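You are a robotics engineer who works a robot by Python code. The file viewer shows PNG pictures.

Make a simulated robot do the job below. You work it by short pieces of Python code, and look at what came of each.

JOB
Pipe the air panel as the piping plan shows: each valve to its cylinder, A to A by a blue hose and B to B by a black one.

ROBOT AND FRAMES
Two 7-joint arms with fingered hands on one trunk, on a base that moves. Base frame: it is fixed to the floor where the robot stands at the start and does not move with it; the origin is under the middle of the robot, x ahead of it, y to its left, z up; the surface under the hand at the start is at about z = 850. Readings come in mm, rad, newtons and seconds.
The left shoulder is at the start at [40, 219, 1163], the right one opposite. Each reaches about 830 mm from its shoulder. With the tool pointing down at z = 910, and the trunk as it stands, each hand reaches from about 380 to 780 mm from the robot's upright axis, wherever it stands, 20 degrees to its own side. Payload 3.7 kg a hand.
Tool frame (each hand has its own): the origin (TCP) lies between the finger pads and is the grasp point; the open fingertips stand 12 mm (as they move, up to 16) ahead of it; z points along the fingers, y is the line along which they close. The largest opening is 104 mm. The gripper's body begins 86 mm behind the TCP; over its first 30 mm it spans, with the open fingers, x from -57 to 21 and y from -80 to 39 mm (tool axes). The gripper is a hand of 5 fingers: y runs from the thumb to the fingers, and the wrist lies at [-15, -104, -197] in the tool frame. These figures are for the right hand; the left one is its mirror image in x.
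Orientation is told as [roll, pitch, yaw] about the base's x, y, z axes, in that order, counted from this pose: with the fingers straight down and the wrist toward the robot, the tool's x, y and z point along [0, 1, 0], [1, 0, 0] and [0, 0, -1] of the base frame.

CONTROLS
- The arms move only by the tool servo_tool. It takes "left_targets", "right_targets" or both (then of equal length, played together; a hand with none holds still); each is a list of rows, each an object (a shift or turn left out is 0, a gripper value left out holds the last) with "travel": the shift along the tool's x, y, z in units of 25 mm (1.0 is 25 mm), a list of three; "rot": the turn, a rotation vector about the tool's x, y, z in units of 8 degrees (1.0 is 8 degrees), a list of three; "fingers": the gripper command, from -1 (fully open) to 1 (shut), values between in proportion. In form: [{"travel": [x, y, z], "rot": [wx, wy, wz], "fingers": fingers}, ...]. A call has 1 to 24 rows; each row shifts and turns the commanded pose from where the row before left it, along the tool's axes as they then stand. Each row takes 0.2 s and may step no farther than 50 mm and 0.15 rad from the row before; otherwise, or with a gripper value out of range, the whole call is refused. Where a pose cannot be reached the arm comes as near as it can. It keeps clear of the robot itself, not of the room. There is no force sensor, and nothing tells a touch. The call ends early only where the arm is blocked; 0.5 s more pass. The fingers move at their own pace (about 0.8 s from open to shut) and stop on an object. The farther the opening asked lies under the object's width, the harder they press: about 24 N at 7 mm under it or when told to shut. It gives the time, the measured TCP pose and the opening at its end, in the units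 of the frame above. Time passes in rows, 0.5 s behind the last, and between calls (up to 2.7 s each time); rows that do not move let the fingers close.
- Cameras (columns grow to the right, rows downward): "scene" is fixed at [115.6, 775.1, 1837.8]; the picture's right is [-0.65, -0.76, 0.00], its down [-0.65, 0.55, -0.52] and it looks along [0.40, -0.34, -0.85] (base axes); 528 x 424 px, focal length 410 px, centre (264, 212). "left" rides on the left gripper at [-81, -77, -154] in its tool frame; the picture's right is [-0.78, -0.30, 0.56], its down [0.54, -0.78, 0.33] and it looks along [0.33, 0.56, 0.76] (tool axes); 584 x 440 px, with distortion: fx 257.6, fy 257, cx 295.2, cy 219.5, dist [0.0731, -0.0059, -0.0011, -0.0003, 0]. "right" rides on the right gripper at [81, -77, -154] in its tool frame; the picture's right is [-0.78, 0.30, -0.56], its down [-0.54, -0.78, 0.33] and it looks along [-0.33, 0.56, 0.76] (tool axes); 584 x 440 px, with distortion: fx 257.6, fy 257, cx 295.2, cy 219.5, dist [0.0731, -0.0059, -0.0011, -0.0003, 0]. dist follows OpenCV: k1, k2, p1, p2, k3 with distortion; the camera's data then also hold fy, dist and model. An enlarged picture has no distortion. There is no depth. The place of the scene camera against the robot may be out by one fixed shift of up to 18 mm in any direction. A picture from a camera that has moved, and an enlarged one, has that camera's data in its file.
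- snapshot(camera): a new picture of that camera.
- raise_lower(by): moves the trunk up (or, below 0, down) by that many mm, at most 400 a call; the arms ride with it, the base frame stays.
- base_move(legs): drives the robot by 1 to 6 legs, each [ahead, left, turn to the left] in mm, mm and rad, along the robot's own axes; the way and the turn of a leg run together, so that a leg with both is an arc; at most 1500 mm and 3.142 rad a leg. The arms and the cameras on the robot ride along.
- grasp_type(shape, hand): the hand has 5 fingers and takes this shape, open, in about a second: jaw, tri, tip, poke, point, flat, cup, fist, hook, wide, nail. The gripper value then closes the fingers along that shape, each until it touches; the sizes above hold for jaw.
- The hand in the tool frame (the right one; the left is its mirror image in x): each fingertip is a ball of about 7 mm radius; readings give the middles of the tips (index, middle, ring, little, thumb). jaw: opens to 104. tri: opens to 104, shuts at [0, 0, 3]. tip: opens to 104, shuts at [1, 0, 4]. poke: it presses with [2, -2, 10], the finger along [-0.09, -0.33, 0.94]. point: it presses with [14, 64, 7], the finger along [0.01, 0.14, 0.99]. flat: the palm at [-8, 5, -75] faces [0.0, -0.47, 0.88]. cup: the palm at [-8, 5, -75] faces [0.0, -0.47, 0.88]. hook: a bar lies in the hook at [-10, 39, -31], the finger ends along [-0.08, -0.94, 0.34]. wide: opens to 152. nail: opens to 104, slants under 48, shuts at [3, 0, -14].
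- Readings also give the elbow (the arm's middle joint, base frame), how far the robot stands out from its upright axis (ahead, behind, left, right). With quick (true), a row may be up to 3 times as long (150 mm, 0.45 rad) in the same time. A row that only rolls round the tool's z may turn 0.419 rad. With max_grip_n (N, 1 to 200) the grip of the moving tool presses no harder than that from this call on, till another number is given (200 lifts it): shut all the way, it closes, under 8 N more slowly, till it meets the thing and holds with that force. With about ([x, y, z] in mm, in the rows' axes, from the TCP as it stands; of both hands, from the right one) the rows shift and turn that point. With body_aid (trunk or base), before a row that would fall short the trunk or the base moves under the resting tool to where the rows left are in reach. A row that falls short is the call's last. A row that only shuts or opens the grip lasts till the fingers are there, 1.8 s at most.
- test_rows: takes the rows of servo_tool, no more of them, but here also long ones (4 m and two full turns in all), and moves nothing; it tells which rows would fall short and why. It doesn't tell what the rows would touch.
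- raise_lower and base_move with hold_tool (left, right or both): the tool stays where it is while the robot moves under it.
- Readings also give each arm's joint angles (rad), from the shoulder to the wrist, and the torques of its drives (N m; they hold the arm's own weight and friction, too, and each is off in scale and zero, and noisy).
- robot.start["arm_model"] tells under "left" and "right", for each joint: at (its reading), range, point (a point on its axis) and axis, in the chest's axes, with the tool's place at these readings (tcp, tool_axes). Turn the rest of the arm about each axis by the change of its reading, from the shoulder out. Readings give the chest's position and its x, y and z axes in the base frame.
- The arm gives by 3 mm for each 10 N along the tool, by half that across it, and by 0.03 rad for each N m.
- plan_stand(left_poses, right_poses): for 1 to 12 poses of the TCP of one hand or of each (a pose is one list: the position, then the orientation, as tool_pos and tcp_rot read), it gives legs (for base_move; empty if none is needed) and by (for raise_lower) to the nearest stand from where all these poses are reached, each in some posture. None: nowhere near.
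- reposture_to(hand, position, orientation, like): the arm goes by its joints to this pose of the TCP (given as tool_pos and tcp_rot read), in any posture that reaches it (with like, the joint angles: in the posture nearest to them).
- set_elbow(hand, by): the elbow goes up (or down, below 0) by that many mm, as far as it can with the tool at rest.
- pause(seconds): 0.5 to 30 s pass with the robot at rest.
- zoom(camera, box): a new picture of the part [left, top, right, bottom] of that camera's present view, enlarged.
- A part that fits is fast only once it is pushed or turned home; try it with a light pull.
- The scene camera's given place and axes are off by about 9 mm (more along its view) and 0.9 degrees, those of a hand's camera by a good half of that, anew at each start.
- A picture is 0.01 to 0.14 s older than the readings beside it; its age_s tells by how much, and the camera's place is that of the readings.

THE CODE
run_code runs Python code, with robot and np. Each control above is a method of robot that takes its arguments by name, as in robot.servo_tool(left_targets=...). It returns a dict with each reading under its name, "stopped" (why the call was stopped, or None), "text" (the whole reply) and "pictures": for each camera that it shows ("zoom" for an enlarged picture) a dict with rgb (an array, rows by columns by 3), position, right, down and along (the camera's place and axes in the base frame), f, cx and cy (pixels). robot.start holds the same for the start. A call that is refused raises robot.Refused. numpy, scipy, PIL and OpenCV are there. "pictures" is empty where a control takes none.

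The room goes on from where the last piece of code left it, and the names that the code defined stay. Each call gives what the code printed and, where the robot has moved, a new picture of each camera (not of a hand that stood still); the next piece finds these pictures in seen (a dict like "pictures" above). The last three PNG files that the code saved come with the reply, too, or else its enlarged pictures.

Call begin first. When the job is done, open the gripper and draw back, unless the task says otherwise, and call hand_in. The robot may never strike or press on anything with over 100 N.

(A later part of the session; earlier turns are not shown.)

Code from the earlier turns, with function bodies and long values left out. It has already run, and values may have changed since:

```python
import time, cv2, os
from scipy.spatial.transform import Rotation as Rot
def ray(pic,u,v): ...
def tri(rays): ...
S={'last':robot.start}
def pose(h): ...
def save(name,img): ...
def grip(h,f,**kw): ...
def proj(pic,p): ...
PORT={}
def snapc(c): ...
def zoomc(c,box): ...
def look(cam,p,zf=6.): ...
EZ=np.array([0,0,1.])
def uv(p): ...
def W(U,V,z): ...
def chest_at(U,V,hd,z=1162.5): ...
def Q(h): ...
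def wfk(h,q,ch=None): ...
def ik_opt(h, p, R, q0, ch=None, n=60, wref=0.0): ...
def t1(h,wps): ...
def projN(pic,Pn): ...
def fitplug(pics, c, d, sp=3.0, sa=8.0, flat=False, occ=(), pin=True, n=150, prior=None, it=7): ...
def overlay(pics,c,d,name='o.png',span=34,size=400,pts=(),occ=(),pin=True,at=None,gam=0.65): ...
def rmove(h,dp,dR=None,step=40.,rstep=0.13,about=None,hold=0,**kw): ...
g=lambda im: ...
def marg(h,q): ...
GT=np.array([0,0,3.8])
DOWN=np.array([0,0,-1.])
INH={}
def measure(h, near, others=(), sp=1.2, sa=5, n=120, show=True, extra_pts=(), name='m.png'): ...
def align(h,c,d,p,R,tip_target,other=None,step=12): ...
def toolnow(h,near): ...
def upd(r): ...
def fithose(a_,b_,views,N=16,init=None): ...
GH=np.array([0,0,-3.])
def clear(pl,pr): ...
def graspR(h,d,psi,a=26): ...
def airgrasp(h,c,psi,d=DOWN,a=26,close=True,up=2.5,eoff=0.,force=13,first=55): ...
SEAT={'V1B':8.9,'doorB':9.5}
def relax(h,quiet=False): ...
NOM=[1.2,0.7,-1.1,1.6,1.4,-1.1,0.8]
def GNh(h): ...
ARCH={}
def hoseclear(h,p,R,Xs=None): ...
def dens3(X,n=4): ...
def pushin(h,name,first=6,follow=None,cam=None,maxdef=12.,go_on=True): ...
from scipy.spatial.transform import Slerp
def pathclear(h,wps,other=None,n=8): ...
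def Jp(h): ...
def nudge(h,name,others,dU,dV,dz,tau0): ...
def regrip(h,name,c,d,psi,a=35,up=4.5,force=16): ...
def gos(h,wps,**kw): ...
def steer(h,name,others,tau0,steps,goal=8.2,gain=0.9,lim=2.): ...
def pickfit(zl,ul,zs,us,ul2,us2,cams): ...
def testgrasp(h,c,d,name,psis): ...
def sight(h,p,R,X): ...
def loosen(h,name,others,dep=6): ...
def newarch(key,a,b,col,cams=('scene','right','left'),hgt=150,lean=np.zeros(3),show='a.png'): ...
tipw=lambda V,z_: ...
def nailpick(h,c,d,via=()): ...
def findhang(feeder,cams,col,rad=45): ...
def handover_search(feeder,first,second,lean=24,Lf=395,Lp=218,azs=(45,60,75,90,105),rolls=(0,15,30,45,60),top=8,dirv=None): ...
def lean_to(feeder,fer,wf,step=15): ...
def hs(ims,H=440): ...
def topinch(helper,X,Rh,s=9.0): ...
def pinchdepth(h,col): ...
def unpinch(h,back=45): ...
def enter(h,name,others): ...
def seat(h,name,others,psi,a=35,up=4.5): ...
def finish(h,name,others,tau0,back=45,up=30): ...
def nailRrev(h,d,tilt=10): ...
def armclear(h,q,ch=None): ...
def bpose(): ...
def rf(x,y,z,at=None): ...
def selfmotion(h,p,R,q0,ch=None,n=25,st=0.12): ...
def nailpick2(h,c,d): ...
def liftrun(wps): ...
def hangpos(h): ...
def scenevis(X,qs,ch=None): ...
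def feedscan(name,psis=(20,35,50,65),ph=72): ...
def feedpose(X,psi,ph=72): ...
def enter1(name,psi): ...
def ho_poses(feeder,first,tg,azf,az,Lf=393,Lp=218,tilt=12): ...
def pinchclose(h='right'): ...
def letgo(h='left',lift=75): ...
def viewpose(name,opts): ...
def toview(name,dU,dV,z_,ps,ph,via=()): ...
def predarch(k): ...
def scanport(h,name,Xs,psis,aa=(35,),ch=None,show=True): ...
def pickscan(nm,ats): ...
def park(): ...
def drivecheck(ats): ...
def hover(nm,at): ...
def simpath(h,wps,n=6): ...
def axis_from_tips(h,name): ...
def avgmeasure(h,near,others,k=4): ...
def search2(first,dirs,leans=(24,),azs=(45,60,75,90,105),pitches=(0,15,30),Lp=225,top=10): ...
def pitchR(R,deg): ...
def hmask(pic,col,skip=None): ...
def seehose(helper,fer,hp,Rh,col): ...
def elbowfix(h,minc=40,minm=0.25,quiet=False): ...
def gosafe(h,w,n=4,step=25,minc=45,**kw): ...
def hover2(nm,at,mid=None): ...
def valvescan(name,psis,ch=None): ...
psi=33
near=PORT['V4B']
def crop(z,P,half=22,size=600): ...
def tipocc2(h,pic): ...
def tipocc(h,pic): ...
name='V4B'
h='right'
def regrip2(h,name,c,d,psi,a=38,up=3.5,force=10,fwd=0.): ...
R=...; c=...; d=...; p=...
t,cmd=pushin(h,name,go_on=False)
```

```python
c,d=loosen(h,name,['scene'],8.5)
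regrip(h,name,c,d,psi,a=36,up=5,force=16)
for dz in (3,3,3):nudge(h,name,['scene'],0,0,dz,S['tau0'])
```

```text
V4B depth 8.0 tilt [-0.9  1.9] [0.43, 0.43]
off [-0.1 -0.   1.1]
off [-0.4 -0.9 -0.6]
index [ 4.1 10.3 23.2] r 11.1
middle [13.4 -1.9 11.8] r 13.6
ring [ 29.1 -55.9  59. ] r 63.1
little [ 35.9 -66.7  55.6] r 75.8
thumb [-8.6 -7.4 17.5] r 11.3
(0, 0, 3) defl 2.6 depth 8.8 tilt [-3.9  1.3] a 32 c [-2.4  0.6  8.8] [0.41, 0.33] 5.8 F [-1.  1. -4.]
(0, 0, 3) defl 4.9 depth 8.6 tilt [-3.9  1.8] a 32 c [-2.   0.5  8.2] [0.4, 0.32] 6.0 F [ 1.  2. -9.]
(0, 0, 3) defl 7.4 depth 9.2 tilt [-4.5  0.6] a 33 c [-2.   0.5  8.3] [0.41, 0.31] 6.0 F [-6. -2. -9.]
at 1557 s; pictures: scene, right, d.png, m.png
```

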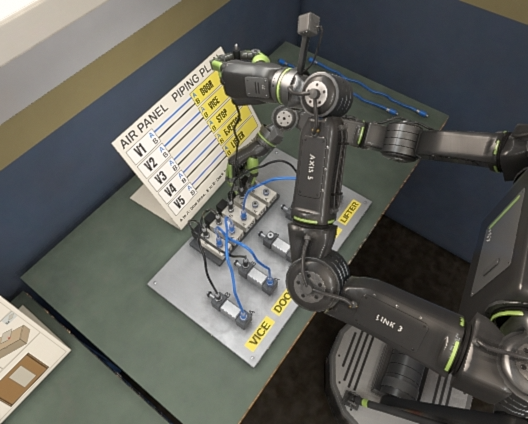

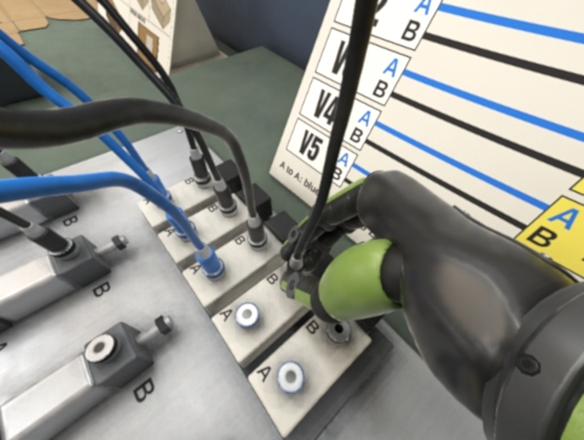

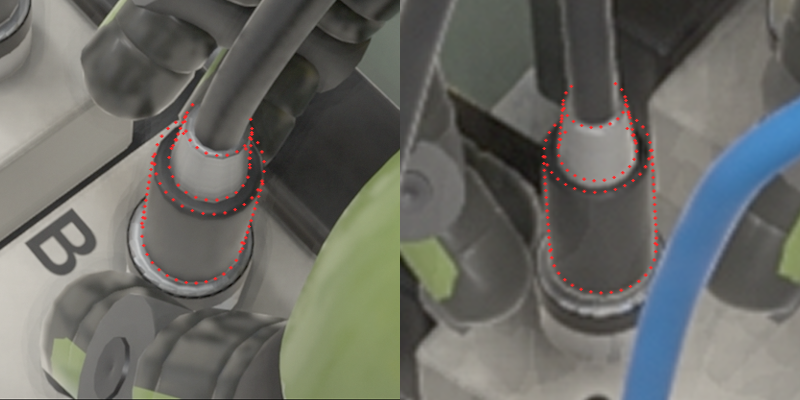

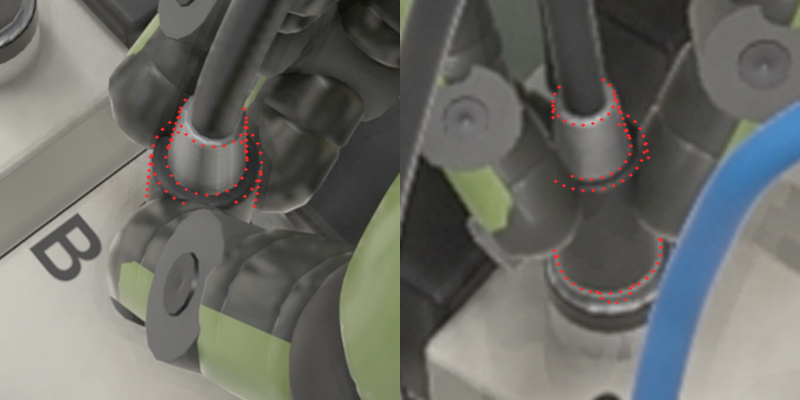

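```python
finish(h,name,['scene'],S['tau0'],back=32,up=35);print(SEAT[name],uv(pose('right')[0]),S['last']['left_grip_width'])
```

```text
(0, 0, 2.5) defl 9.0 depth 9.4 tilt [-4.5 -0.4] a 34 c [-1.7  0.2  7.7] [0.41, 0.35] 6.1 F [ -0.   1. -14.]
(0, 0, 2) defl 9.7 depth 8.7 tilt [-4.4 -0.1] a 34 c [-0.4  0.2  6. ] [0.42, 0.34] 6.3 F [ -3.  -1. -14.]
(0, 0, np.float64(-15.200000000000045)) defl -3.9 depth 8.3 tilt [-2.4  5.7] a 30 c [-2.2  1.1  7.1] [0.37, 0.33] 6.3 F [-6. -4.  8.]
V4B depth 8.8 tilt [-2.   3.4] [0.46, 0.43]
8.8 [704.18 226.47 964.4 ] 7.1
at 1565 s; pictures: scene, right, m.png, d.png
```

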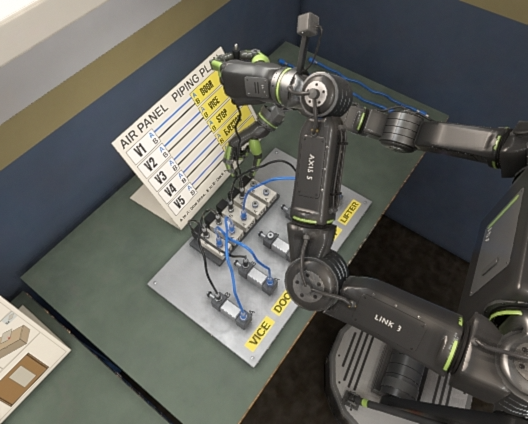

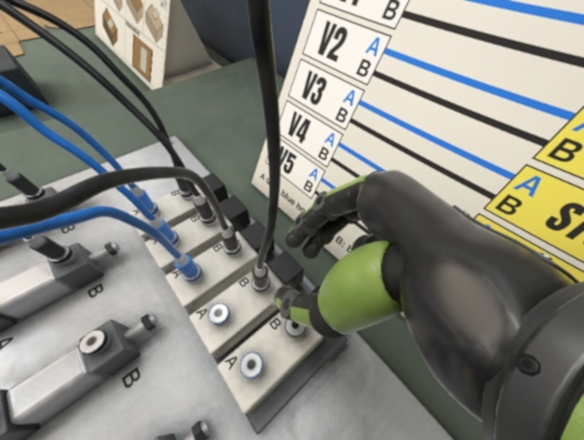

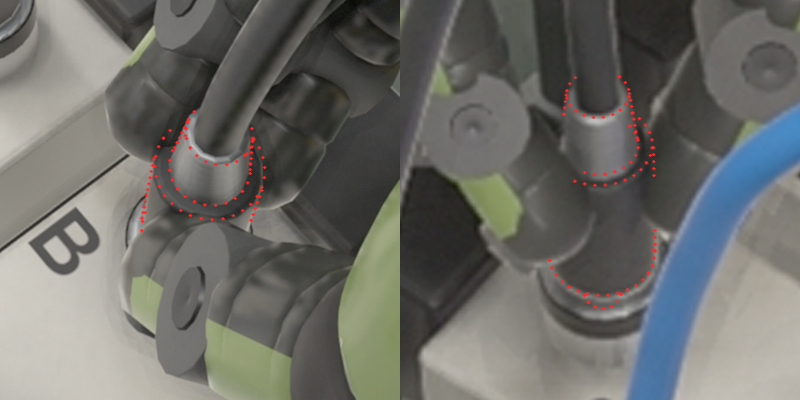

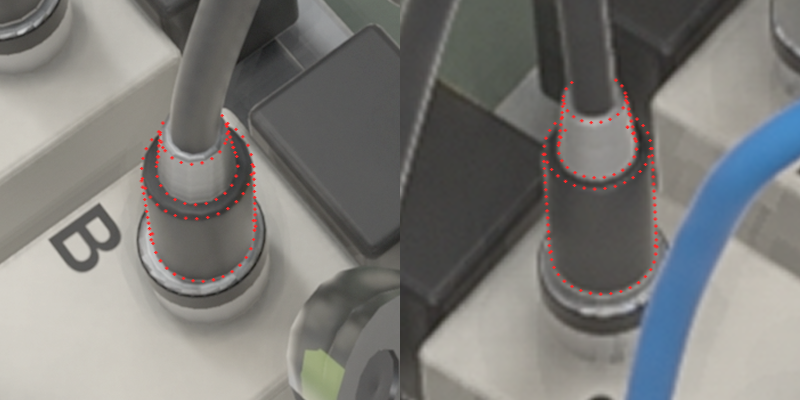

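```python
print([uv(x).round().astype(int).tolist() for x in ARCH['3B']])
for lean in (12,17,24):
    print('lean',lean);search2('V4B',(160,175,190),leans=(lean,),azs=(60,75,90,105),pitches=(0,15),top=4)
```

```text
[[686, 307, 944], [684, 303, 969], [681, 297, 994], [677, 292, 1018], [667, 283, 1040], [653, 271, 1056], [636, 259, 1070], [618, 246, 1082], [601, 233, 1096], [582, 219, 1097], [567, 209, 1081], [557, 202, 1059], [549, 196, 1036], [548, 195, 1011], [551, 198, 986], [551, 200, 961], [554, 202, 936]]
lean 12
dir 160 lean 12 az 105 pitch 0 | hoses 43 hands 130 marg 0.89 line 5 [264, 111]
dir 175 lean 12 az 105 pitch 0 | hoses 43 hands 130 marg 0.87 line 8 [261, 117]
dir 190 lean 12 az 105 pitch 0 | hoses 46 hands 130 marg 0.84 line 14 [257, 124]
dir 190 lean 12 az 90 pitch 0 | hoses 34 hands 130 marg 0.87 line 14 [308, 101]
lean 17
dir 190 lean 17 az 105 pitch 0 | hoses 36 hands 130 marg 0.82 line 8 [260, 122]
dir 160 lean 17 az 90 pitch 15 | hoses 42 hands 100 marg 0.71 line -1 [298, 107]
dir 160 lean 17 az 105 pitch 0 | hoses 32 hands 130 marg 0.91 line -1 [272, 102]
dir 160 lean 17 az 105 pitch 15 | hoses 46 hands 108 marg 0.90 line -1 [304, 122]
lean 24
dir 160 lean 24 az 105 pitch 15 | hoses 34 hands 108 marg 0.77 line 6 [312, 112]
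dir 190 lean 24 az 105 pitch 15 | hoses 30 hands 109 marg 0.81 line -1 [320, 136]
dir 175 lean 24 az 105 pitch 15 | hoses 29 hands 108 marg 0.76 line 1 [330, 122]
dir 190 lean 24 az 90 pitch 15 | hoses 29 hands 102 marg 0.64 line -1 [337, 120]
at 1565 s; pictures: none, as the robot has not moved
```

```python
p,R=pose('left');print('Lf now',np.linalg.norm(p+R@(GNh('left')+[21,0,0])-PORT['V4B']-[0,0,32.5]))
def tgdir(da,lean):return W(np.cos(np.radians(da)),np.sin(np.radians(da)),0)*np.sin(np.radians(lean))+EZ*np.cos(np.radians(lean))
tg=tgdir(178,15);fer,wf,hp,Rh=ho_poses('left','V4B',tg,-45,100,394,224);Rh=pitchR(Rh,6)
print(uv(wf[0]),uv(hp),t1('left',[wf]),simpath('left',[wf]))
pR,RR=pose('right');pre=hp-Rh@GH-Rh[:,2]*55
wr=[(pR+W(-10,-60,60),RR),(W(670,140,1130),Slerp([0,1],Rot.from_matrix([RR,Rh]))(0.6).as_matrix()),(pre+Rh@[0,40,0]-Rh[:,2]*20,Rh)]
print(t1('right',wr),pathclear('right',wr),simpath('right',wr),uv(wr[-1][0]))
print(hoseclear('right',hp-Rh@GH,Rh),clear(wf,(hp-Rh@GH,Rh))[0])
```

```text
Lf now 392.30514478548423
[ 591.95  247.96 1341.94] [ 627.57  259.35 1160.  ] every row is in reach [(0.43, 111, 213, [316, 516, 1107])]
every row is in reach [(156, 60), (156, 94), (140, 95)] [(0.65, 130, 212, [401, -73, 1107]), (0.7, 197, 214, [363, -117, 1062]), (0.74, 186, 210, [354, -75, 1031])] [ 675.18  195.55 1181.14]
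[ 56  70  46  83  54  41  38  53  79 112 164 149] 127
at 1565 s; pictures: scene
```

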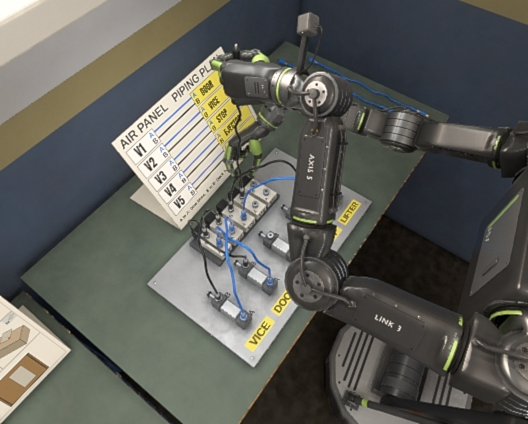

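```python
gos('right',wr[:2],step=20)
lean_to('left',fer,wf);print(armclear('left',Q('left')),S['last']['left_grip_width'])
X=seehose('right',fer,hp,Rh,'black');print(Q('right'),uv(np.array(S['last']['right_elbow'])))
```

```text
right at [ 619.4  290.6 1129.4] err [0.05 0.57 0.6 ] [ 0.18  0.27 -0.02] w 28.8
left at [ 517.9  376.3 1342.2] err [ 0.64  1.85 -0.26] [0.08 0.16 0.25] w 7.1
([131, 135], [318, 525, 1122]) 7.1
clear [(145, 85)]
[[686, 257, 944], [674, 253, 966], [658, 252, 987], [647, 256, 1009], [645, 263, 1034], [651, 268, 1061], [657, 276, 1088], [661, 286, 1113], [655, 286, 1137], [642, 282, 1160], [630, 275, 1181], [621, 268, 1203], [617, 265, 1227], [610, 264, 1252], [601, 264, 1276], [592, 262, 1300], [583, 258, 1324]]
[ 0.62  0.39 -0.18  1.64  1.49 -0.84  0.52] [ 313.43  -94.56 1002.7 ]
at 1574 s; pictures: scene, right, left, b.png
```

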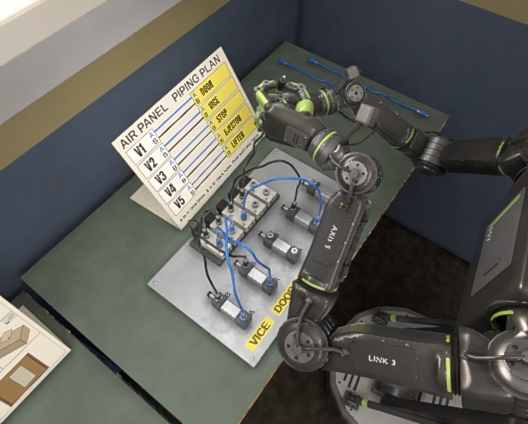

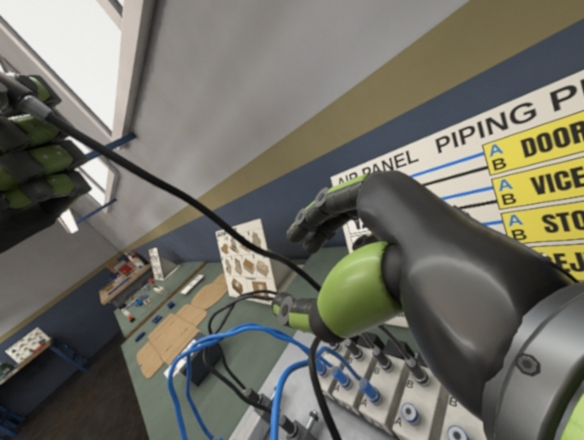

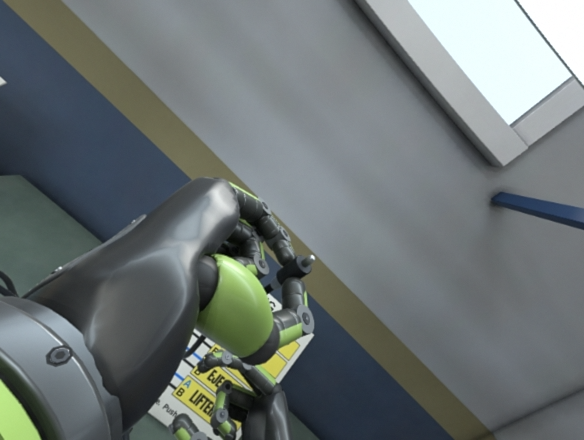

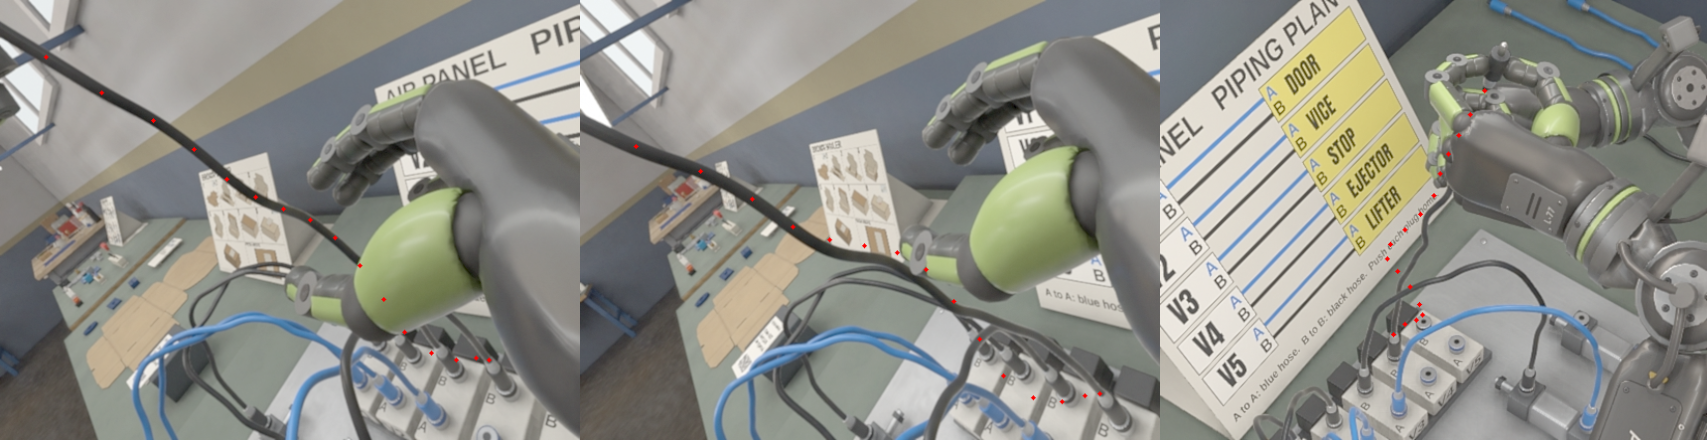

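```python
def manualhose(X,traces,show='b.png'):
    vs=S['views'];x0=0;views=[]
    for v,tr in zip(vs,traces):
        k=v['rgb'].shape[0]/440;w=int(v['rgb'].shape[1]*440/v['rgb'].shape[0])
        if tr is not None:views.append((v,(np.array(tr,float)-[x0,0])*k))
        x0+=w
    Y=fithose(X[0],X[-1],views);ims=[]
    for v in vs:
        im=g(v['rgb']).copy()
        for q in projN(v,Y):cv2.circle(im,(int(q[0]),int(q[1])),2,(255,0,0),-1)
        ims.append(im)
    save(show,hs(ims));print([uv(x).round().astype(int).tolist() for x in Y]);return Y
X=manualhose(X,[[(2,33),(46,58),(100,91),(152,118),(195,148),(228,181),(255,199),(283,208),(311,221),(335,240),(356,262)],
 [(584,134),(637,152),(700,175),(752,201),(793,229),(822,247),(850,253),(880,260),(915,277),(955,300),(1000,320),(1045,338),(1080,365),(1100,392)],
 [(1445,196),(1432,218),(1425,243),(1410,263),(1399,285),(1395,310),(1394,332)]])
```

```text
[[686, 257, 944], [686, 253, 969], [684, 251, 994], [681, 250, 1019], [673, 250, 1043], [665, 250, 1066], [656, 250, 1090], [645, 252, 1113], [642, 251, 1137], [636, 254, 1161], [623, 258, 1183], [618, 259, 1207], [615, 257, 1231], [607, 255, 1254], [597, 254, 1277], [589, 255, 1300], [583, 258, 1324]]
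at 1574 s; pictures: b.png
```

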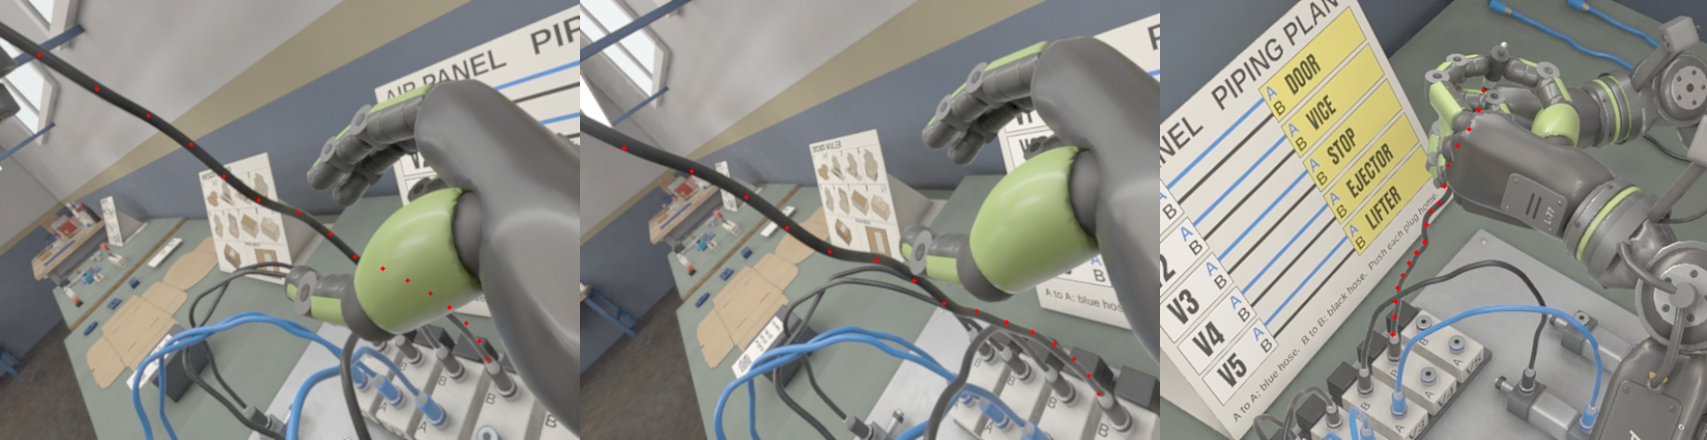

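```python
upd(robot.set_elbow(hand='right',by=55.))
Rh2=topinch('right',X,Rh,9.4)
pinchdepth('right','black')
```

```text
[ 630.63  255.31 1170.03] [(120, 47)]
right at [ 553.2  398.1 1169. ] err [ 0.23 -1.09  0.53] [ 0.36  0.17 -0.2 ] w 37.7
[(np.float64(5.49), array([-7.7,  2.8, -4.4])), (np.float64(4.2), array([ 0.1,  1.3, -3.6])), (np.float64(5.76), array([ 8.1,  1.2, -3.6]))]
at 1577 s; pictures: scene, right, t.png
```

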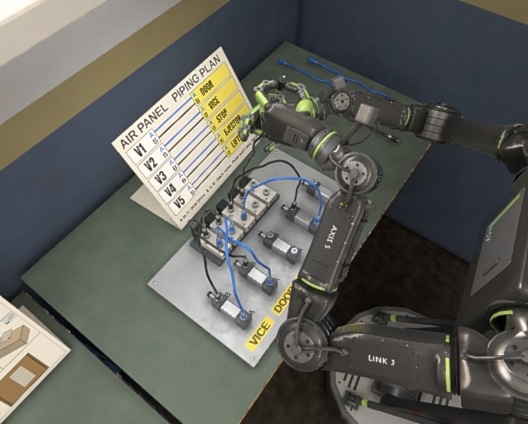

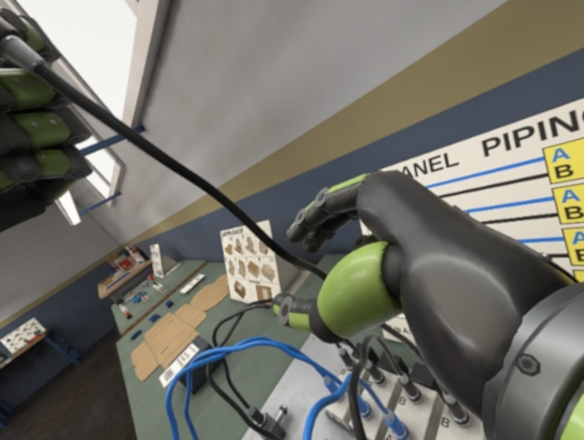

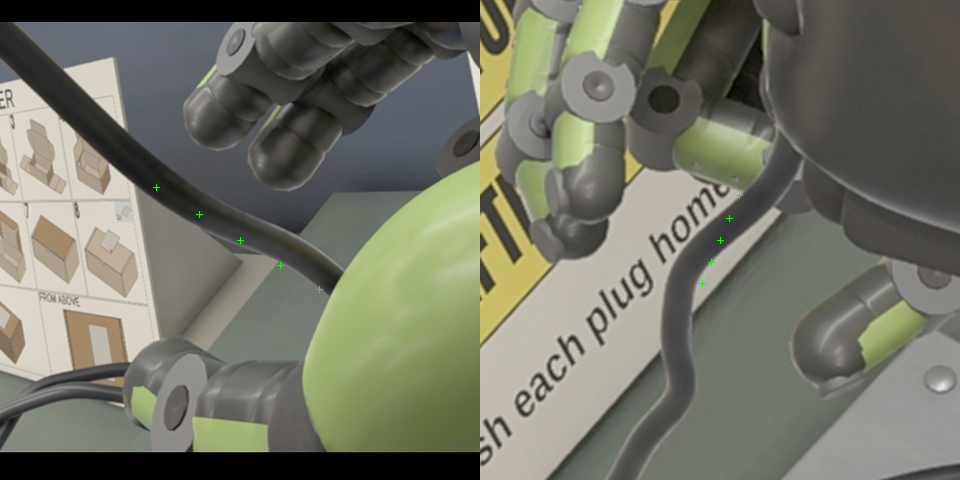

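```python
pinchclose()
```

```text
0.2 [[9.0, -0.7, 3.2], [-8.2, -1.0, 3.9], [-23.3, -6.9, -62.8], [-36.1, -5.8, -69.3], [-0.5, -8.0, 3.7]]
at 1580 s; pictures: scene, right, t.png
```

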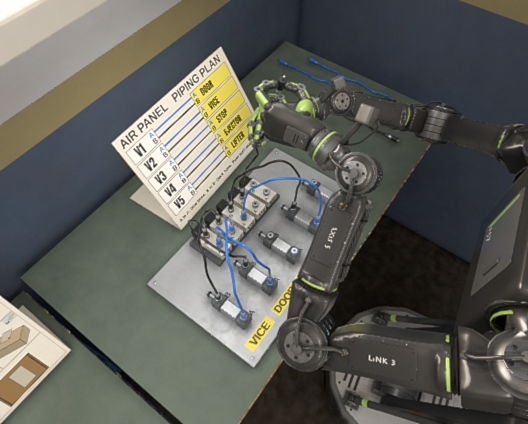

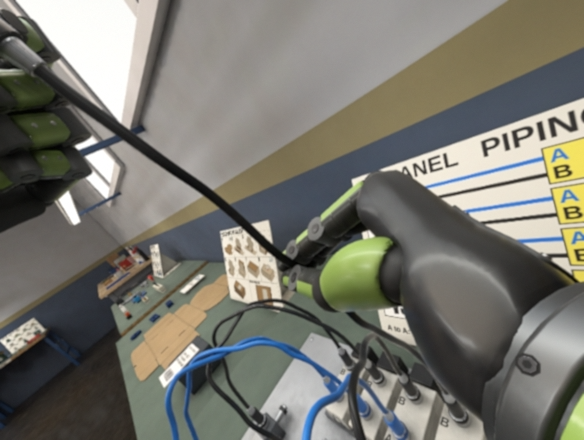

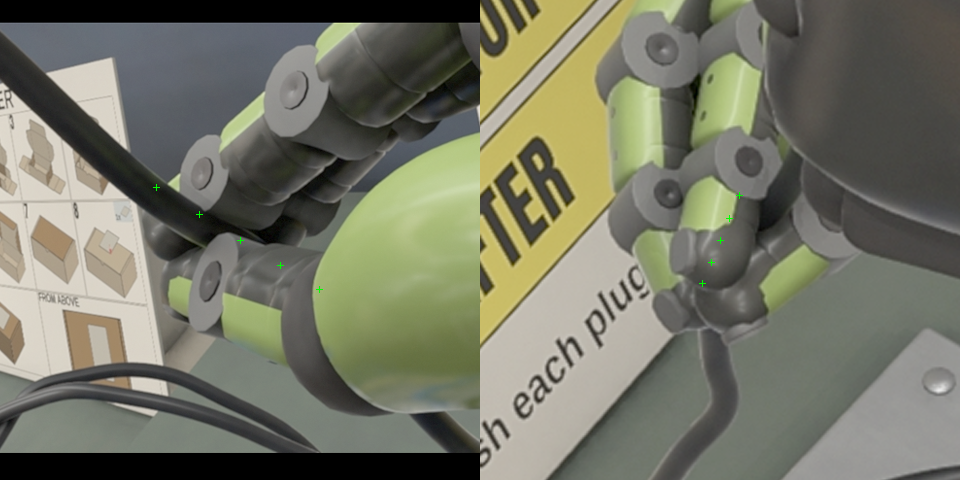

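```python
pp=pose('right')[0];pL,RL=pose('left');ax=np.cross(EZ,W(-1,-0.05,0));ax/=np.linalg.norm(ax);dR=Rot.from_rotvec(ax*np.radians(12)).as_matrix()
w=(pp+dR@(pL-pp)*0.99,dR@RL);print(uv(w[0]),t1('left',[w]),pathclear('left',[w]),simpath('left',[w]))
gos('left',[w],step=10,rstep=0.05)
a1=letgo()
save('t.png',hs([a1,g(snapc('left')['rgb']),g(snapc('right')['rgb'])]))
print(uv(pose('left')[0]))
```

```text
[ 555.65  246.28 1328.53] every row is in reach [(119, 184)] [(0.4, 135, 177, [291, 540, 1078])]
left at [ 484.1  367.2 1330.2] err [-0.48  0.93 -1.67] [ 0.23 -0.1  -0.14] w 7.1
left at [ 453.9  358.7 1399.1] err [-0.15 -1.2   0.05] [ 0.07 -0.1  -0.13] w 28.0
[ 525.64  242.5  1398.3 ]
at 1587 s; pictures: scene, left, t.png
```

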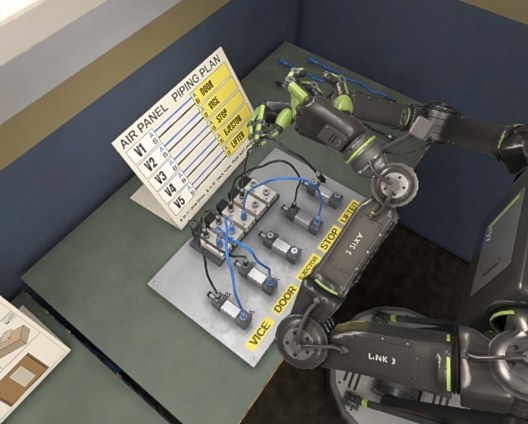

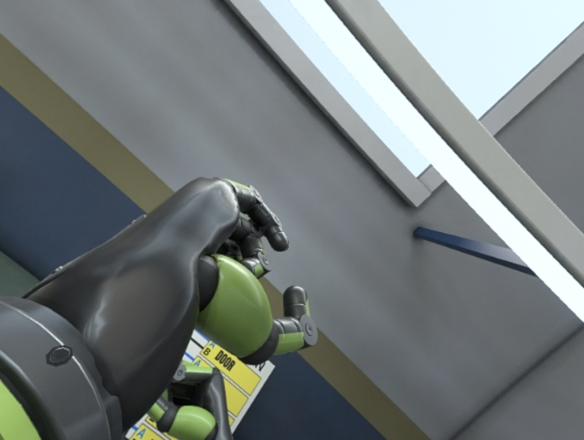

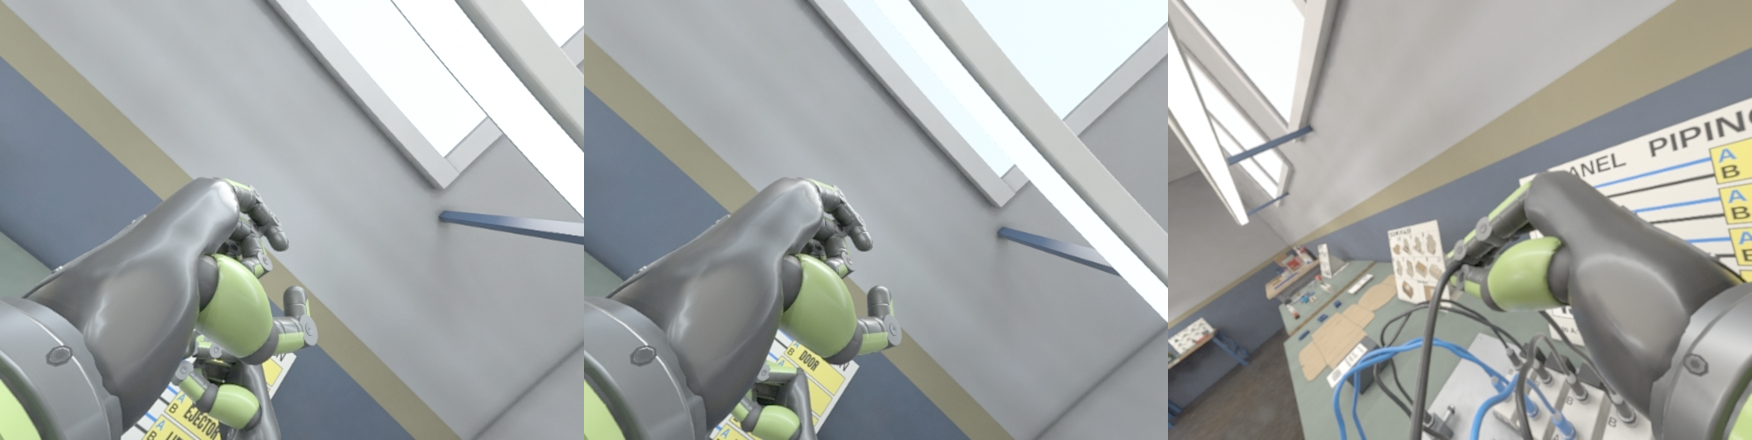

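```python
upd(robot.grasp_type(shape='tri',hand='left'));grip('left',0.25)
zs=zoomc('scene',[240,120,360,216]);save('t.png',g(zs['rgb']));print(uv(pose('right')[0]),np.round([uv(pose('right')[1][:,i]) for i in range(3)],2))
```

```text
[ 631.99  257.92 1168.9 ] [[-0.32  0.12  0.94]
 [ 0.94  0.18  0.3 ]
 [-0.13  0.98 -0.17]]
at 1590 s; pictures: scene, left, t.png
```

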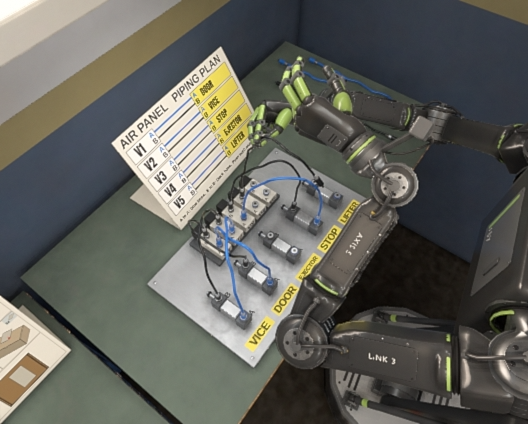

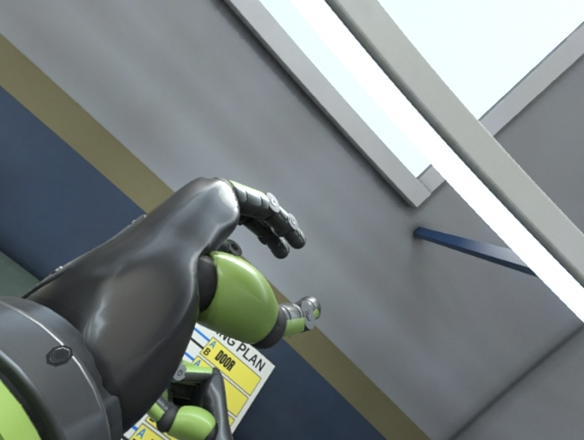

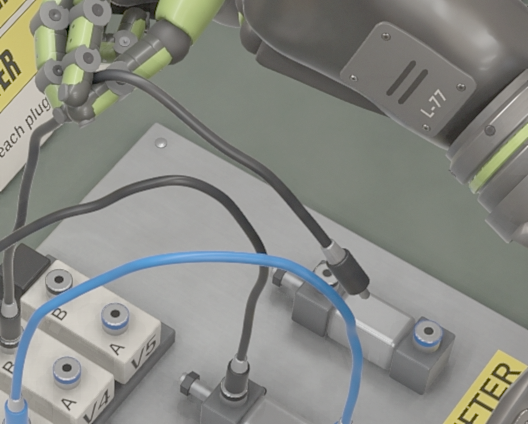

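```python
o_,r_=ray(zs,350,273);Y=np.vstack([dens3(ARCH[k]) for k in ('3A','3B')])
for z_ in (1060,1080,1100,1120,1140):
    P=o_+r_*((z_-o_[2])/r_[2]);print(z_,uv(P).round(),np.linalg.norm(P-pose('right')[0]).round(),np.linalg.norm(Y-P,axis=1).min().round())
def cylscan(name,cg,ats,psis,dg=None,Rpose=None):
    cz=S['last']['chest position'][2];dg=DOWN if dg is None else dg
    for at in ats:
        ch=chest_at(*at,cz);qr,ok=ik_opt('right',*(Rpose or pose('right')),Q('right'),ch);print(at,'R',ok,round(marg('right',qr),2),uv(wfk('right',qr,ch)[2][3]).round().tolist())
        for psi in psis:
            Rg=graspR('left',dg,psi,44);Ri=graspR('left',DOWN,psi,34);o=[]
            for P_,R_ in((cg-Rg@GT,Rg),(PORT[name]+[0,0,15]-Ri@GT,Ri)):
                q,ok=ik_opt('left',P_,R_,np.array(NOM),ch);o.append((ok,round(float(marg('left',q)),2),int(hoseclear('left',P_,R_).min()),armclear('left',q,ch)))
            print('   ',psi,o)
cylscan('ejB',W(485,300,1090),[(34.5,198,10),(10,260,0),(0,290,0),(10,290,-10)],(35,45,55),dg=W(-0.6,0.1,-0.79))
```

```text
1060 [ 496.  196. 1060.] 185.0 18.0
1080 [ 490.  209. 1080.] 174.0 17.0
1100 [ 484.  223. 1100.] 167.0 35.0
1120 [ 478.  237. 1120.] 163.0 56.0
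1140 [ 472.  250. 1140.] 163.0 80.0
(34.5, 198, 10) R True 0.96 [352.0, -132.0, 1061.0]
    35 [(True, 0.67, 64, ([288, 188], [282, 596, 1323])), (True, 0.67, 14, ([203, 63], [226, 585, 1039]))]
    45 [(True, 0.58, 65, ([286, 204], [290, 572, 1341])), (True, 0.58, 25, ([189, 79], [235, 566, 1033]))]
    55 [(True, 0.55, 65, ([295, 196], [293, 538, 1371])), (True, 0.42, 15, ([199, 71], [211, 504, 981]))]
(10, 260, 0) R True 0.74 [304.0, -55.0, 1067.0]
    35 [(True, 0.62, 64, ([271, 185], [320, 615, 1320])), (True, 0.64, 14, ([176, 58], [259, 605, 1030]))]
    45 [(True, 0.56, 65, ([276, 202], [323, 586, 1348])), (True, 0.47, 25, ([166, 74], [254, 572, 1008]))]
    55 [(True, 0.52, 65, ([284, 196], [322, 549, 1375])), (True, 0.39, 15, ([203, 71], [208, 488, 956]))]
(0, 290, 0) R True 0.74 [295.0, -28.0, 1069.0]
    35 [(True, 0.62, 64, ([272, 185], [323, 616, 1322])), (True, 0.63, 14, ([172, 57], [268, 611, 1038]))]
    45 [(True, 0.57, 65, ([277, 202], [323, 586, 1349])), (True, 0.47, 25, ([159, 70], [268, 583, 1025]))]
    55 [(True, 0.51, 65, ([283, 196], [320, 550, 1372])), (True, 0.37, 15, ([188, 71], [221, 508, 971]))]
(10, 290, -10) R True 0.55 [285.0, -17.0, 1095.0]
    35 [(True, 0.58, 64, ([259, 181], [361, 628, 1321])), (True, 0.53, 14, ([151, 53], [288, 616, 1017]))]
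    45 [(True, 0.54, 65, ([266, 198], [361, 596, 1354])), (True, 0.43, 25, ([189, 80], [221, 520, 944]))]
    55 [(True, 0.41, 65, ([272, 196], [360, 559, 1379])), (True, 0.25, 15, ([105, 54], [353, 584, 1083]))]
at 1590 s; pictures: none, as the robot has not moved
```

```python
pR,RR=pose('right');pp=pR+RR@GH
for yaw,dV in ((-20,15),(-25,10),(-30,5)):
    R_=Rot.from_euler('z',np.radians(yaw)).as_matrix()@RR;w=(pp+W(0,dV,0)-R_@GH,R_);print(yaw,t1('right',[w])[:40],pathclear('right',[w]),simpath('right',[w]),np.linalg.norm(pp+W(0,dV,0)-fer).round())
R_=Rot.from_euler('z',np.radians(-22)).as_matrix()@RR;w=(pp+W(-3,16,-3)-R_@GH,R_);gos('right',[w],step=6,rstep=0.04)
cg=W(482,298,1098);psi=45
Rg=graspR('left',W(-0.6,0.1,-0.79)/np.linalg.norm([0.6,0.1,0.79]),psi,44);e=Rg@np.array([-np.cos(np.radians(44)),0,np.sin(np.radians(44))])
pL,RL=pose('left');Rm=Slerp([0,1],Rot.from_matrix([RL,Rg]))(0.5).as_matrix()
wps=[(W(470,340,1350),Rm),(W(440,350,1250),Rg),(cg-e*75-Rg@GT+[0,0,10],Rg)]
print([uv(w[0]).round() for w in wps]);print(t1('left',wps));print(pathclear('left',wps));print(simpath('left',wps))
```

```text
-20 every row is in reach [(111, 40)] [(0.68, 92, 153, [324, -84, 1003])] 232.0
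-25 every row is in reach [(104, 40)] [(0.63, 87, 141, [313, -66, 988])] 232.0
-30 every row is in reach [(97, 41)] [(0.59, 84, 129, [302, -48, 977])] 232.0
right at [ 548.6  412.1 1166.8] err [ 1.09  0.07 -0.9 ] [0.05 0.06 0.08] w 0.2
[array([ 470.,  340., 1350.]), array([ 440.,  350., 1250.]), array([ 442.,  350., 1149.])]
every row is in reach
[(107, 239), (153, 173), (121, 90)]
[(0.05, 146, 192, [301, 598, 1237]), (0.05, 252, 190, [271, 606, 1342]), (0.07, 239, 166, [274, 625, 1289])]
at 1593 s; pictures: scene, right
```

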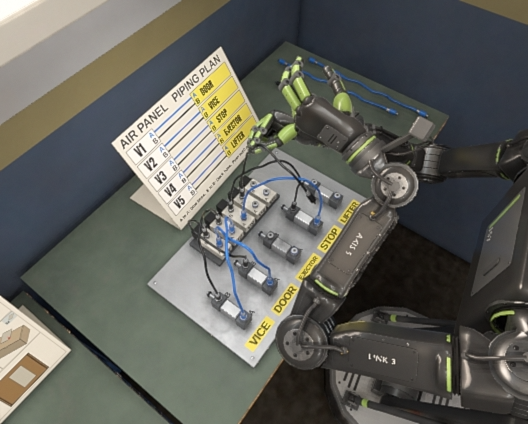

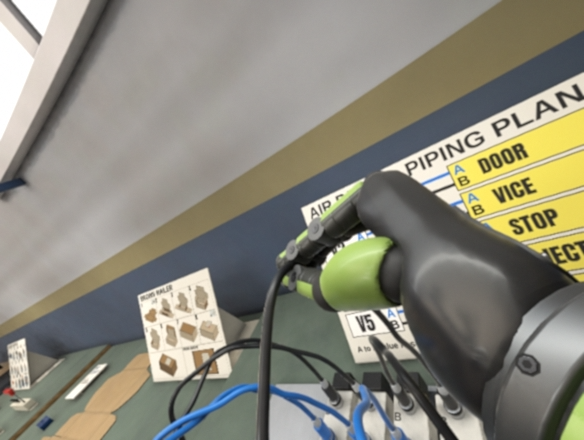

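```python
gos('left',wps[:2],step=25);relax('left');gos('left',wps[2:],step=20)
print(Q('left').round(2),armclear('left',Q('left')))
zl=look('left',cg,3);zs=look('scene',cg,6);save('t.png',hs([g(zl['rgb']),g(zs['rgb'])]))
```

```text
left at [ 347.2  442.4 1251.6] err [-0.09 -0.12 -1.6 ] [-0.04 -0.29  0.45] w 38.2
left relax [ 1.9   0.5  -1.18  1.77  1.64 -2.01  2.08] -> [ 2.39  0.53 -1.81  1.77  1.96 -1.57  1.98] aim [ 2.39  0.54 -1.82  1.77  1.96 -1.56  1.97] dz 102
left at [ 351.2  444.6 1148.2] err [-2.55 -1.47  0.51] [ 0.03 -0.27  0.09] w 38.2
[ 2.24  0.56 -1.91  1.96  1.77 -1.39  2.13] ([368, 253], [230, 609, 1398])
at 1602 s; pictures: scene, left, t.png
```

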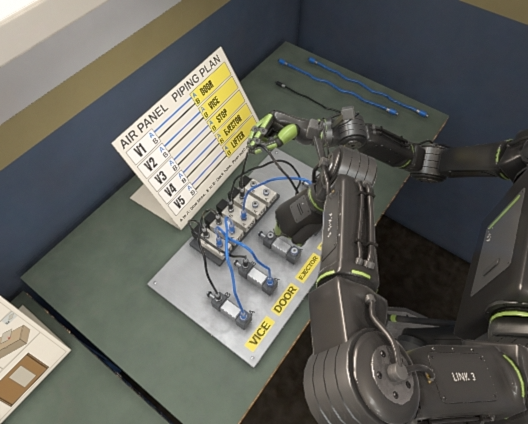

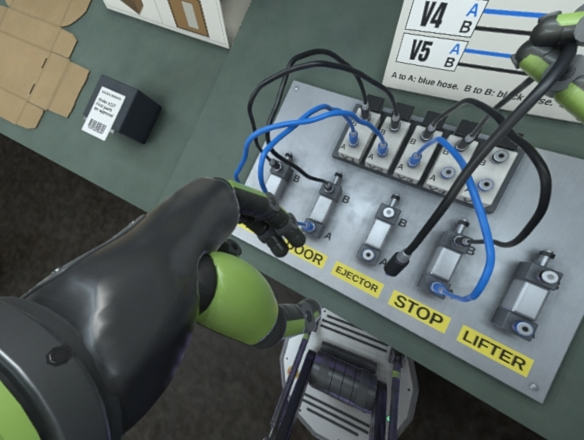

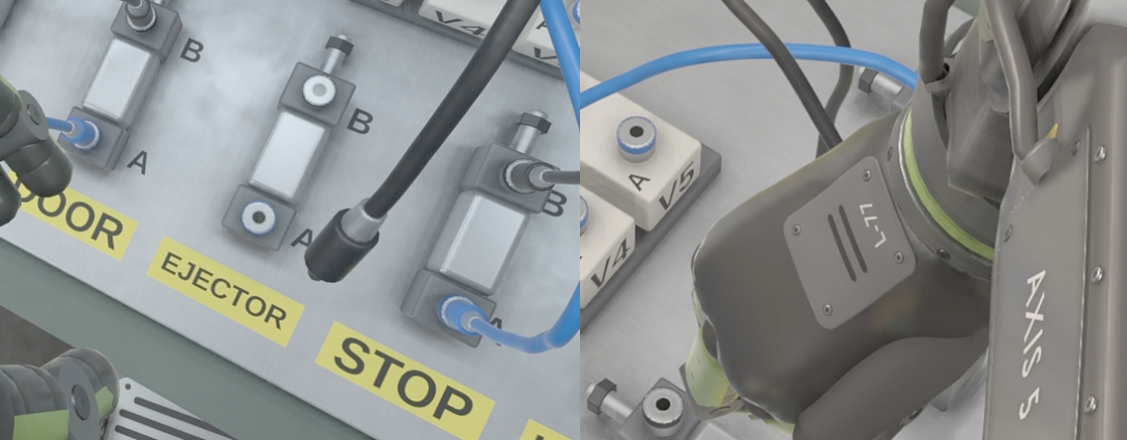

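```python
k=zl['rgb'].shape[0]/440;sf=snapc('scene')
c,e=tri([ray(zl,340*k,247*k),ray(sf,312,197)]);print(uv(c),np.round(e,1))
z1=look('left',c,6)
pL,RL=pose('left');gos('left',[(pL+W(-35,-30,-25),RL)],step=15)
z2=look('left',c,6)
d0=W(-0.62,0.05,-0.78);d0/=np.linalg.norm(d0)
c,d,s=fitplug([z1,z2],c,d0,sp=2.5,sa=10);print(uv(c),uv(d),s);overlay([z1,z2],c,d,name='f.png')
testgrasp('left',c,d,'ejB',(40,45,50))
```

```text
[ 474.16  284.34 1121.73] [6.9 6.9]
left at [ 322.7  406.4 1122.6] err [1.39 0.92 0.6 ] [ 0.07  0.02 -0.02] w 38.2
[ 480.06  285.55 1119.58] [-0.6 -0.  -0.8] [0.24, 0.19]
40 every row is in reach [(91, 82), (72, 66), (40, 19)] [np.float64(0.65), np.float64(0.66)]
45 every row is in reach [(91, 91), (72, 66), (34, 25)] [np.float64(0.65), np.float64(0.57)]
50 every row is in reach [(91, 99), (72, 66), (28, 22)] [np.float64(0.6), np.float64(0.48)]
at 1603 s; pictures: scene, left, f.png
```

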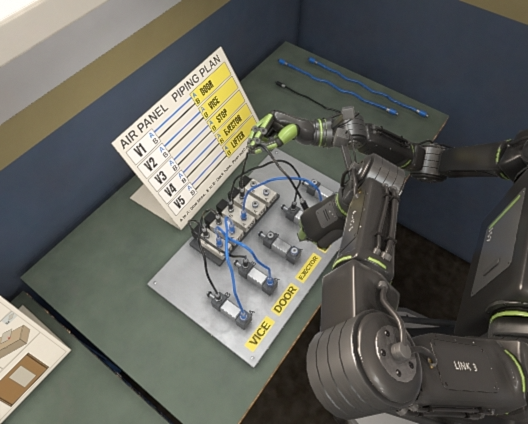

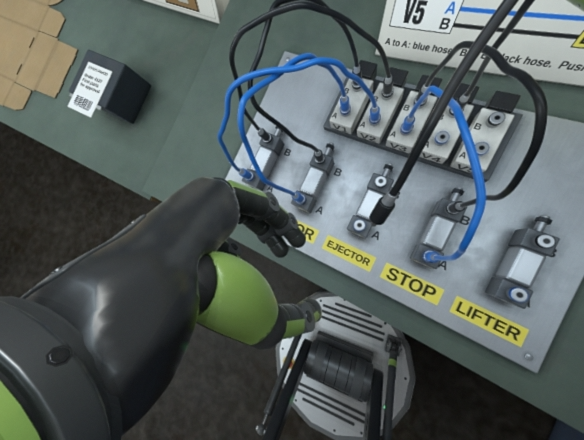

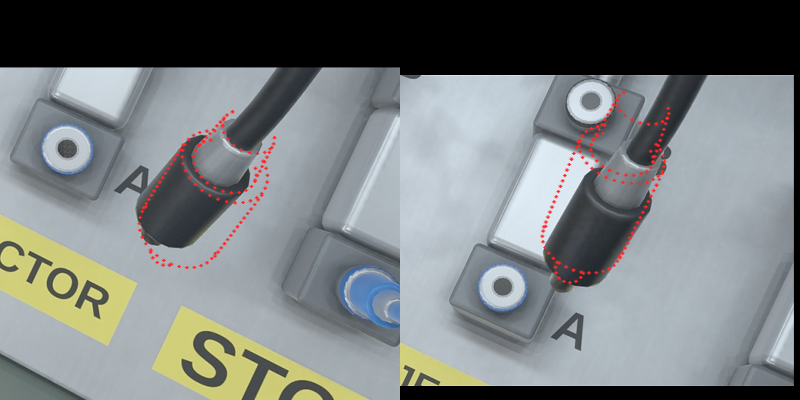

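```python
def unov(p,c,x,y,span=34,size=400):
    s=p['f']/((c-p['position'])@p['along']);k=size/(2*span*s);u=proj(p,c);return ray(p,u[0]+(x-size/2)/k,u[1]+(y-size/2)/k)
cn,e=tri([unov(z1,c,186,203),unov(z2,c,198,240)]);fn,e2=tri([unov(z1,c,243,135),unov(z2,c,244,150)]);dn=(cn-fn)/np.linalg.norm(cn-fn);print(uv(cn),np.round(e,1),uv(dn),np.round(e2,1))
zs=look('scene',cn,6)
c,d,s=fitplug([z1,z2],cn,d0,sp=3,sa=10);print(uv(c),uv(d),s);overlay([z1,z2,zs],c,d,name='f.png')
testgrasp('left',c,d,'ejB',(45,))
```

```text
[ 478.96  283.36 1086.4 ] [0.3 0.3] [-0.58  0.04 -0.82] [0.2 0.2]
[ 481.32  284.31 1090.32] [-0.59  0.09 -0.8 ] [0.43, 0.4]
45 every row is in reach [(82, 81), (46, 54), (31, 25)] [np.float64(0.6), np.float64(0.57)]
at 1603 s; pictures: scene, f.png
```

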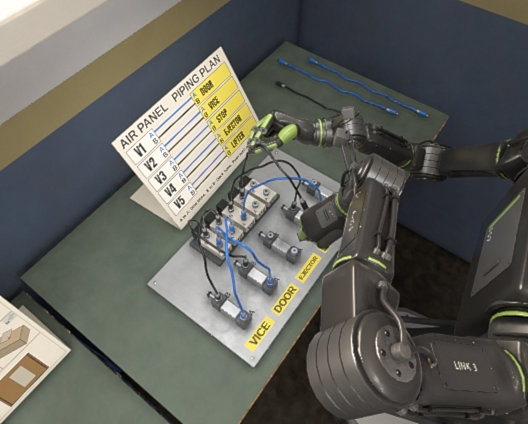

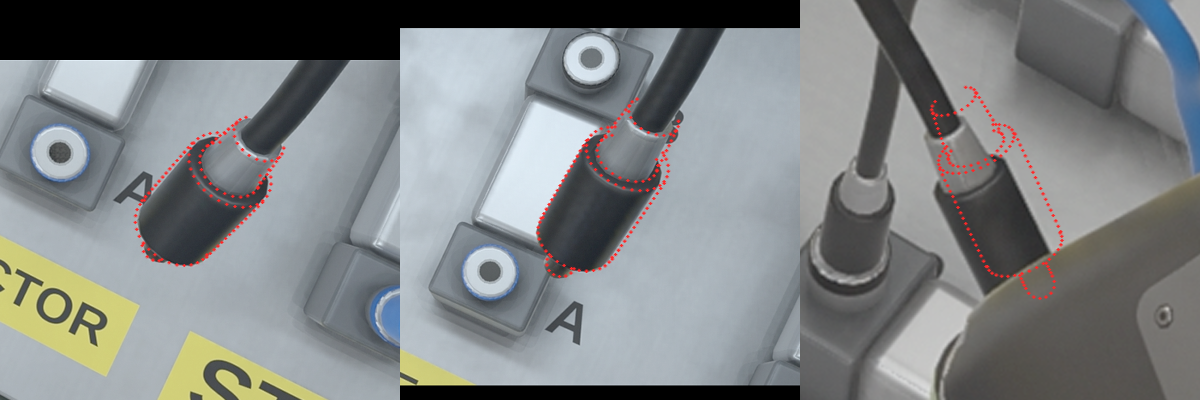

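```python
cn,e=tri([unov(z2,c,198,197),unov(zs,c,190,228)]);print(uv(cn),np.round(e,1))
c,d,s=fitplug([z2,zs],cn,d,sp=1.5,sa=6);print(uv(c),uv(d),s);overlay([z1,z2,zs],c,d,name='f.png')
psi=45
```

```text
[ 482.71  284.81 1081.32] [0.6 0.6]
[ 482.06  284.69 1082.72] [-0.6   0.09 -0.79] [0.54, 0.4]
at 1603 s; pictures: f.png
```

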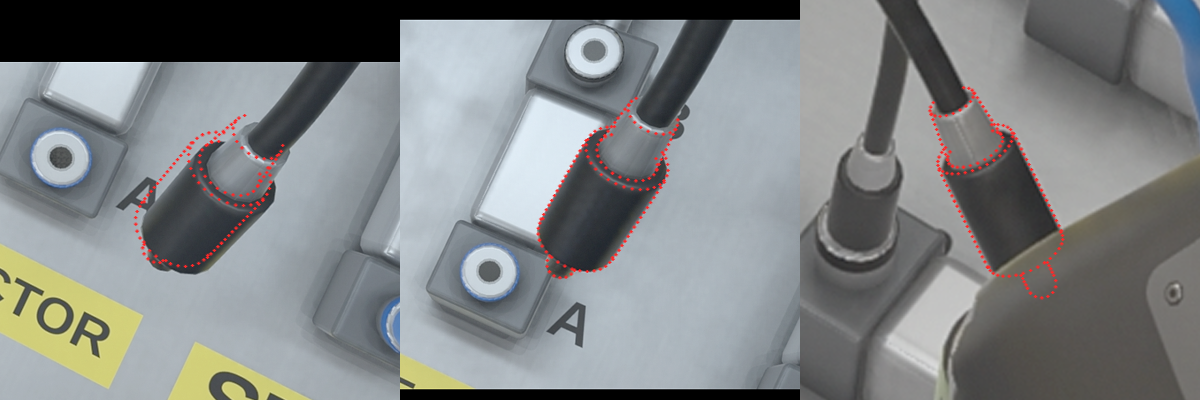

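```python
r=airgrasp('left',c,psi,d,a=44,eoff=0.3,up=2.5,force=9,first=45);print(r is not None,S['last']['left_grip_width'],INH['left']);r=None
```

```text
left at [ 372.9  415.  1109.6] err [-0.79 -0.69 -1.46] [ 0.01  0.18 -0.07] w 38.2
[ 480.62  283.13 1078.99] [-0.62  0.08 -0.78] [0.56]
[ 480.53  283.28 1081.42] [-0.62  0.09 -0.78] [0.56]
off e,y,d [1.8 1.5 2.3] [0.58]
off e,y,d [-0.4 -1.8 -1.7] [0.59]
[[-8.6, 5.7, 4.1], [8.7, 9.6, 4.4], [25.2, -4.0, -66.3], [37.1, -5.3, -69.9], [-0.4, -13.1, 3.0]]
left in hand [ 3.17 -1.12  2.68] [ 0.64 -0.04  0.77] a=39.9 [0.47] w 6.0
True 6.0 (array([ 3.17, -1.12,  2.68]), array([ 0.64, -0.04,  0.77]))
at 1611 s; pictures: scene, left, o.png, ih_left.png
```

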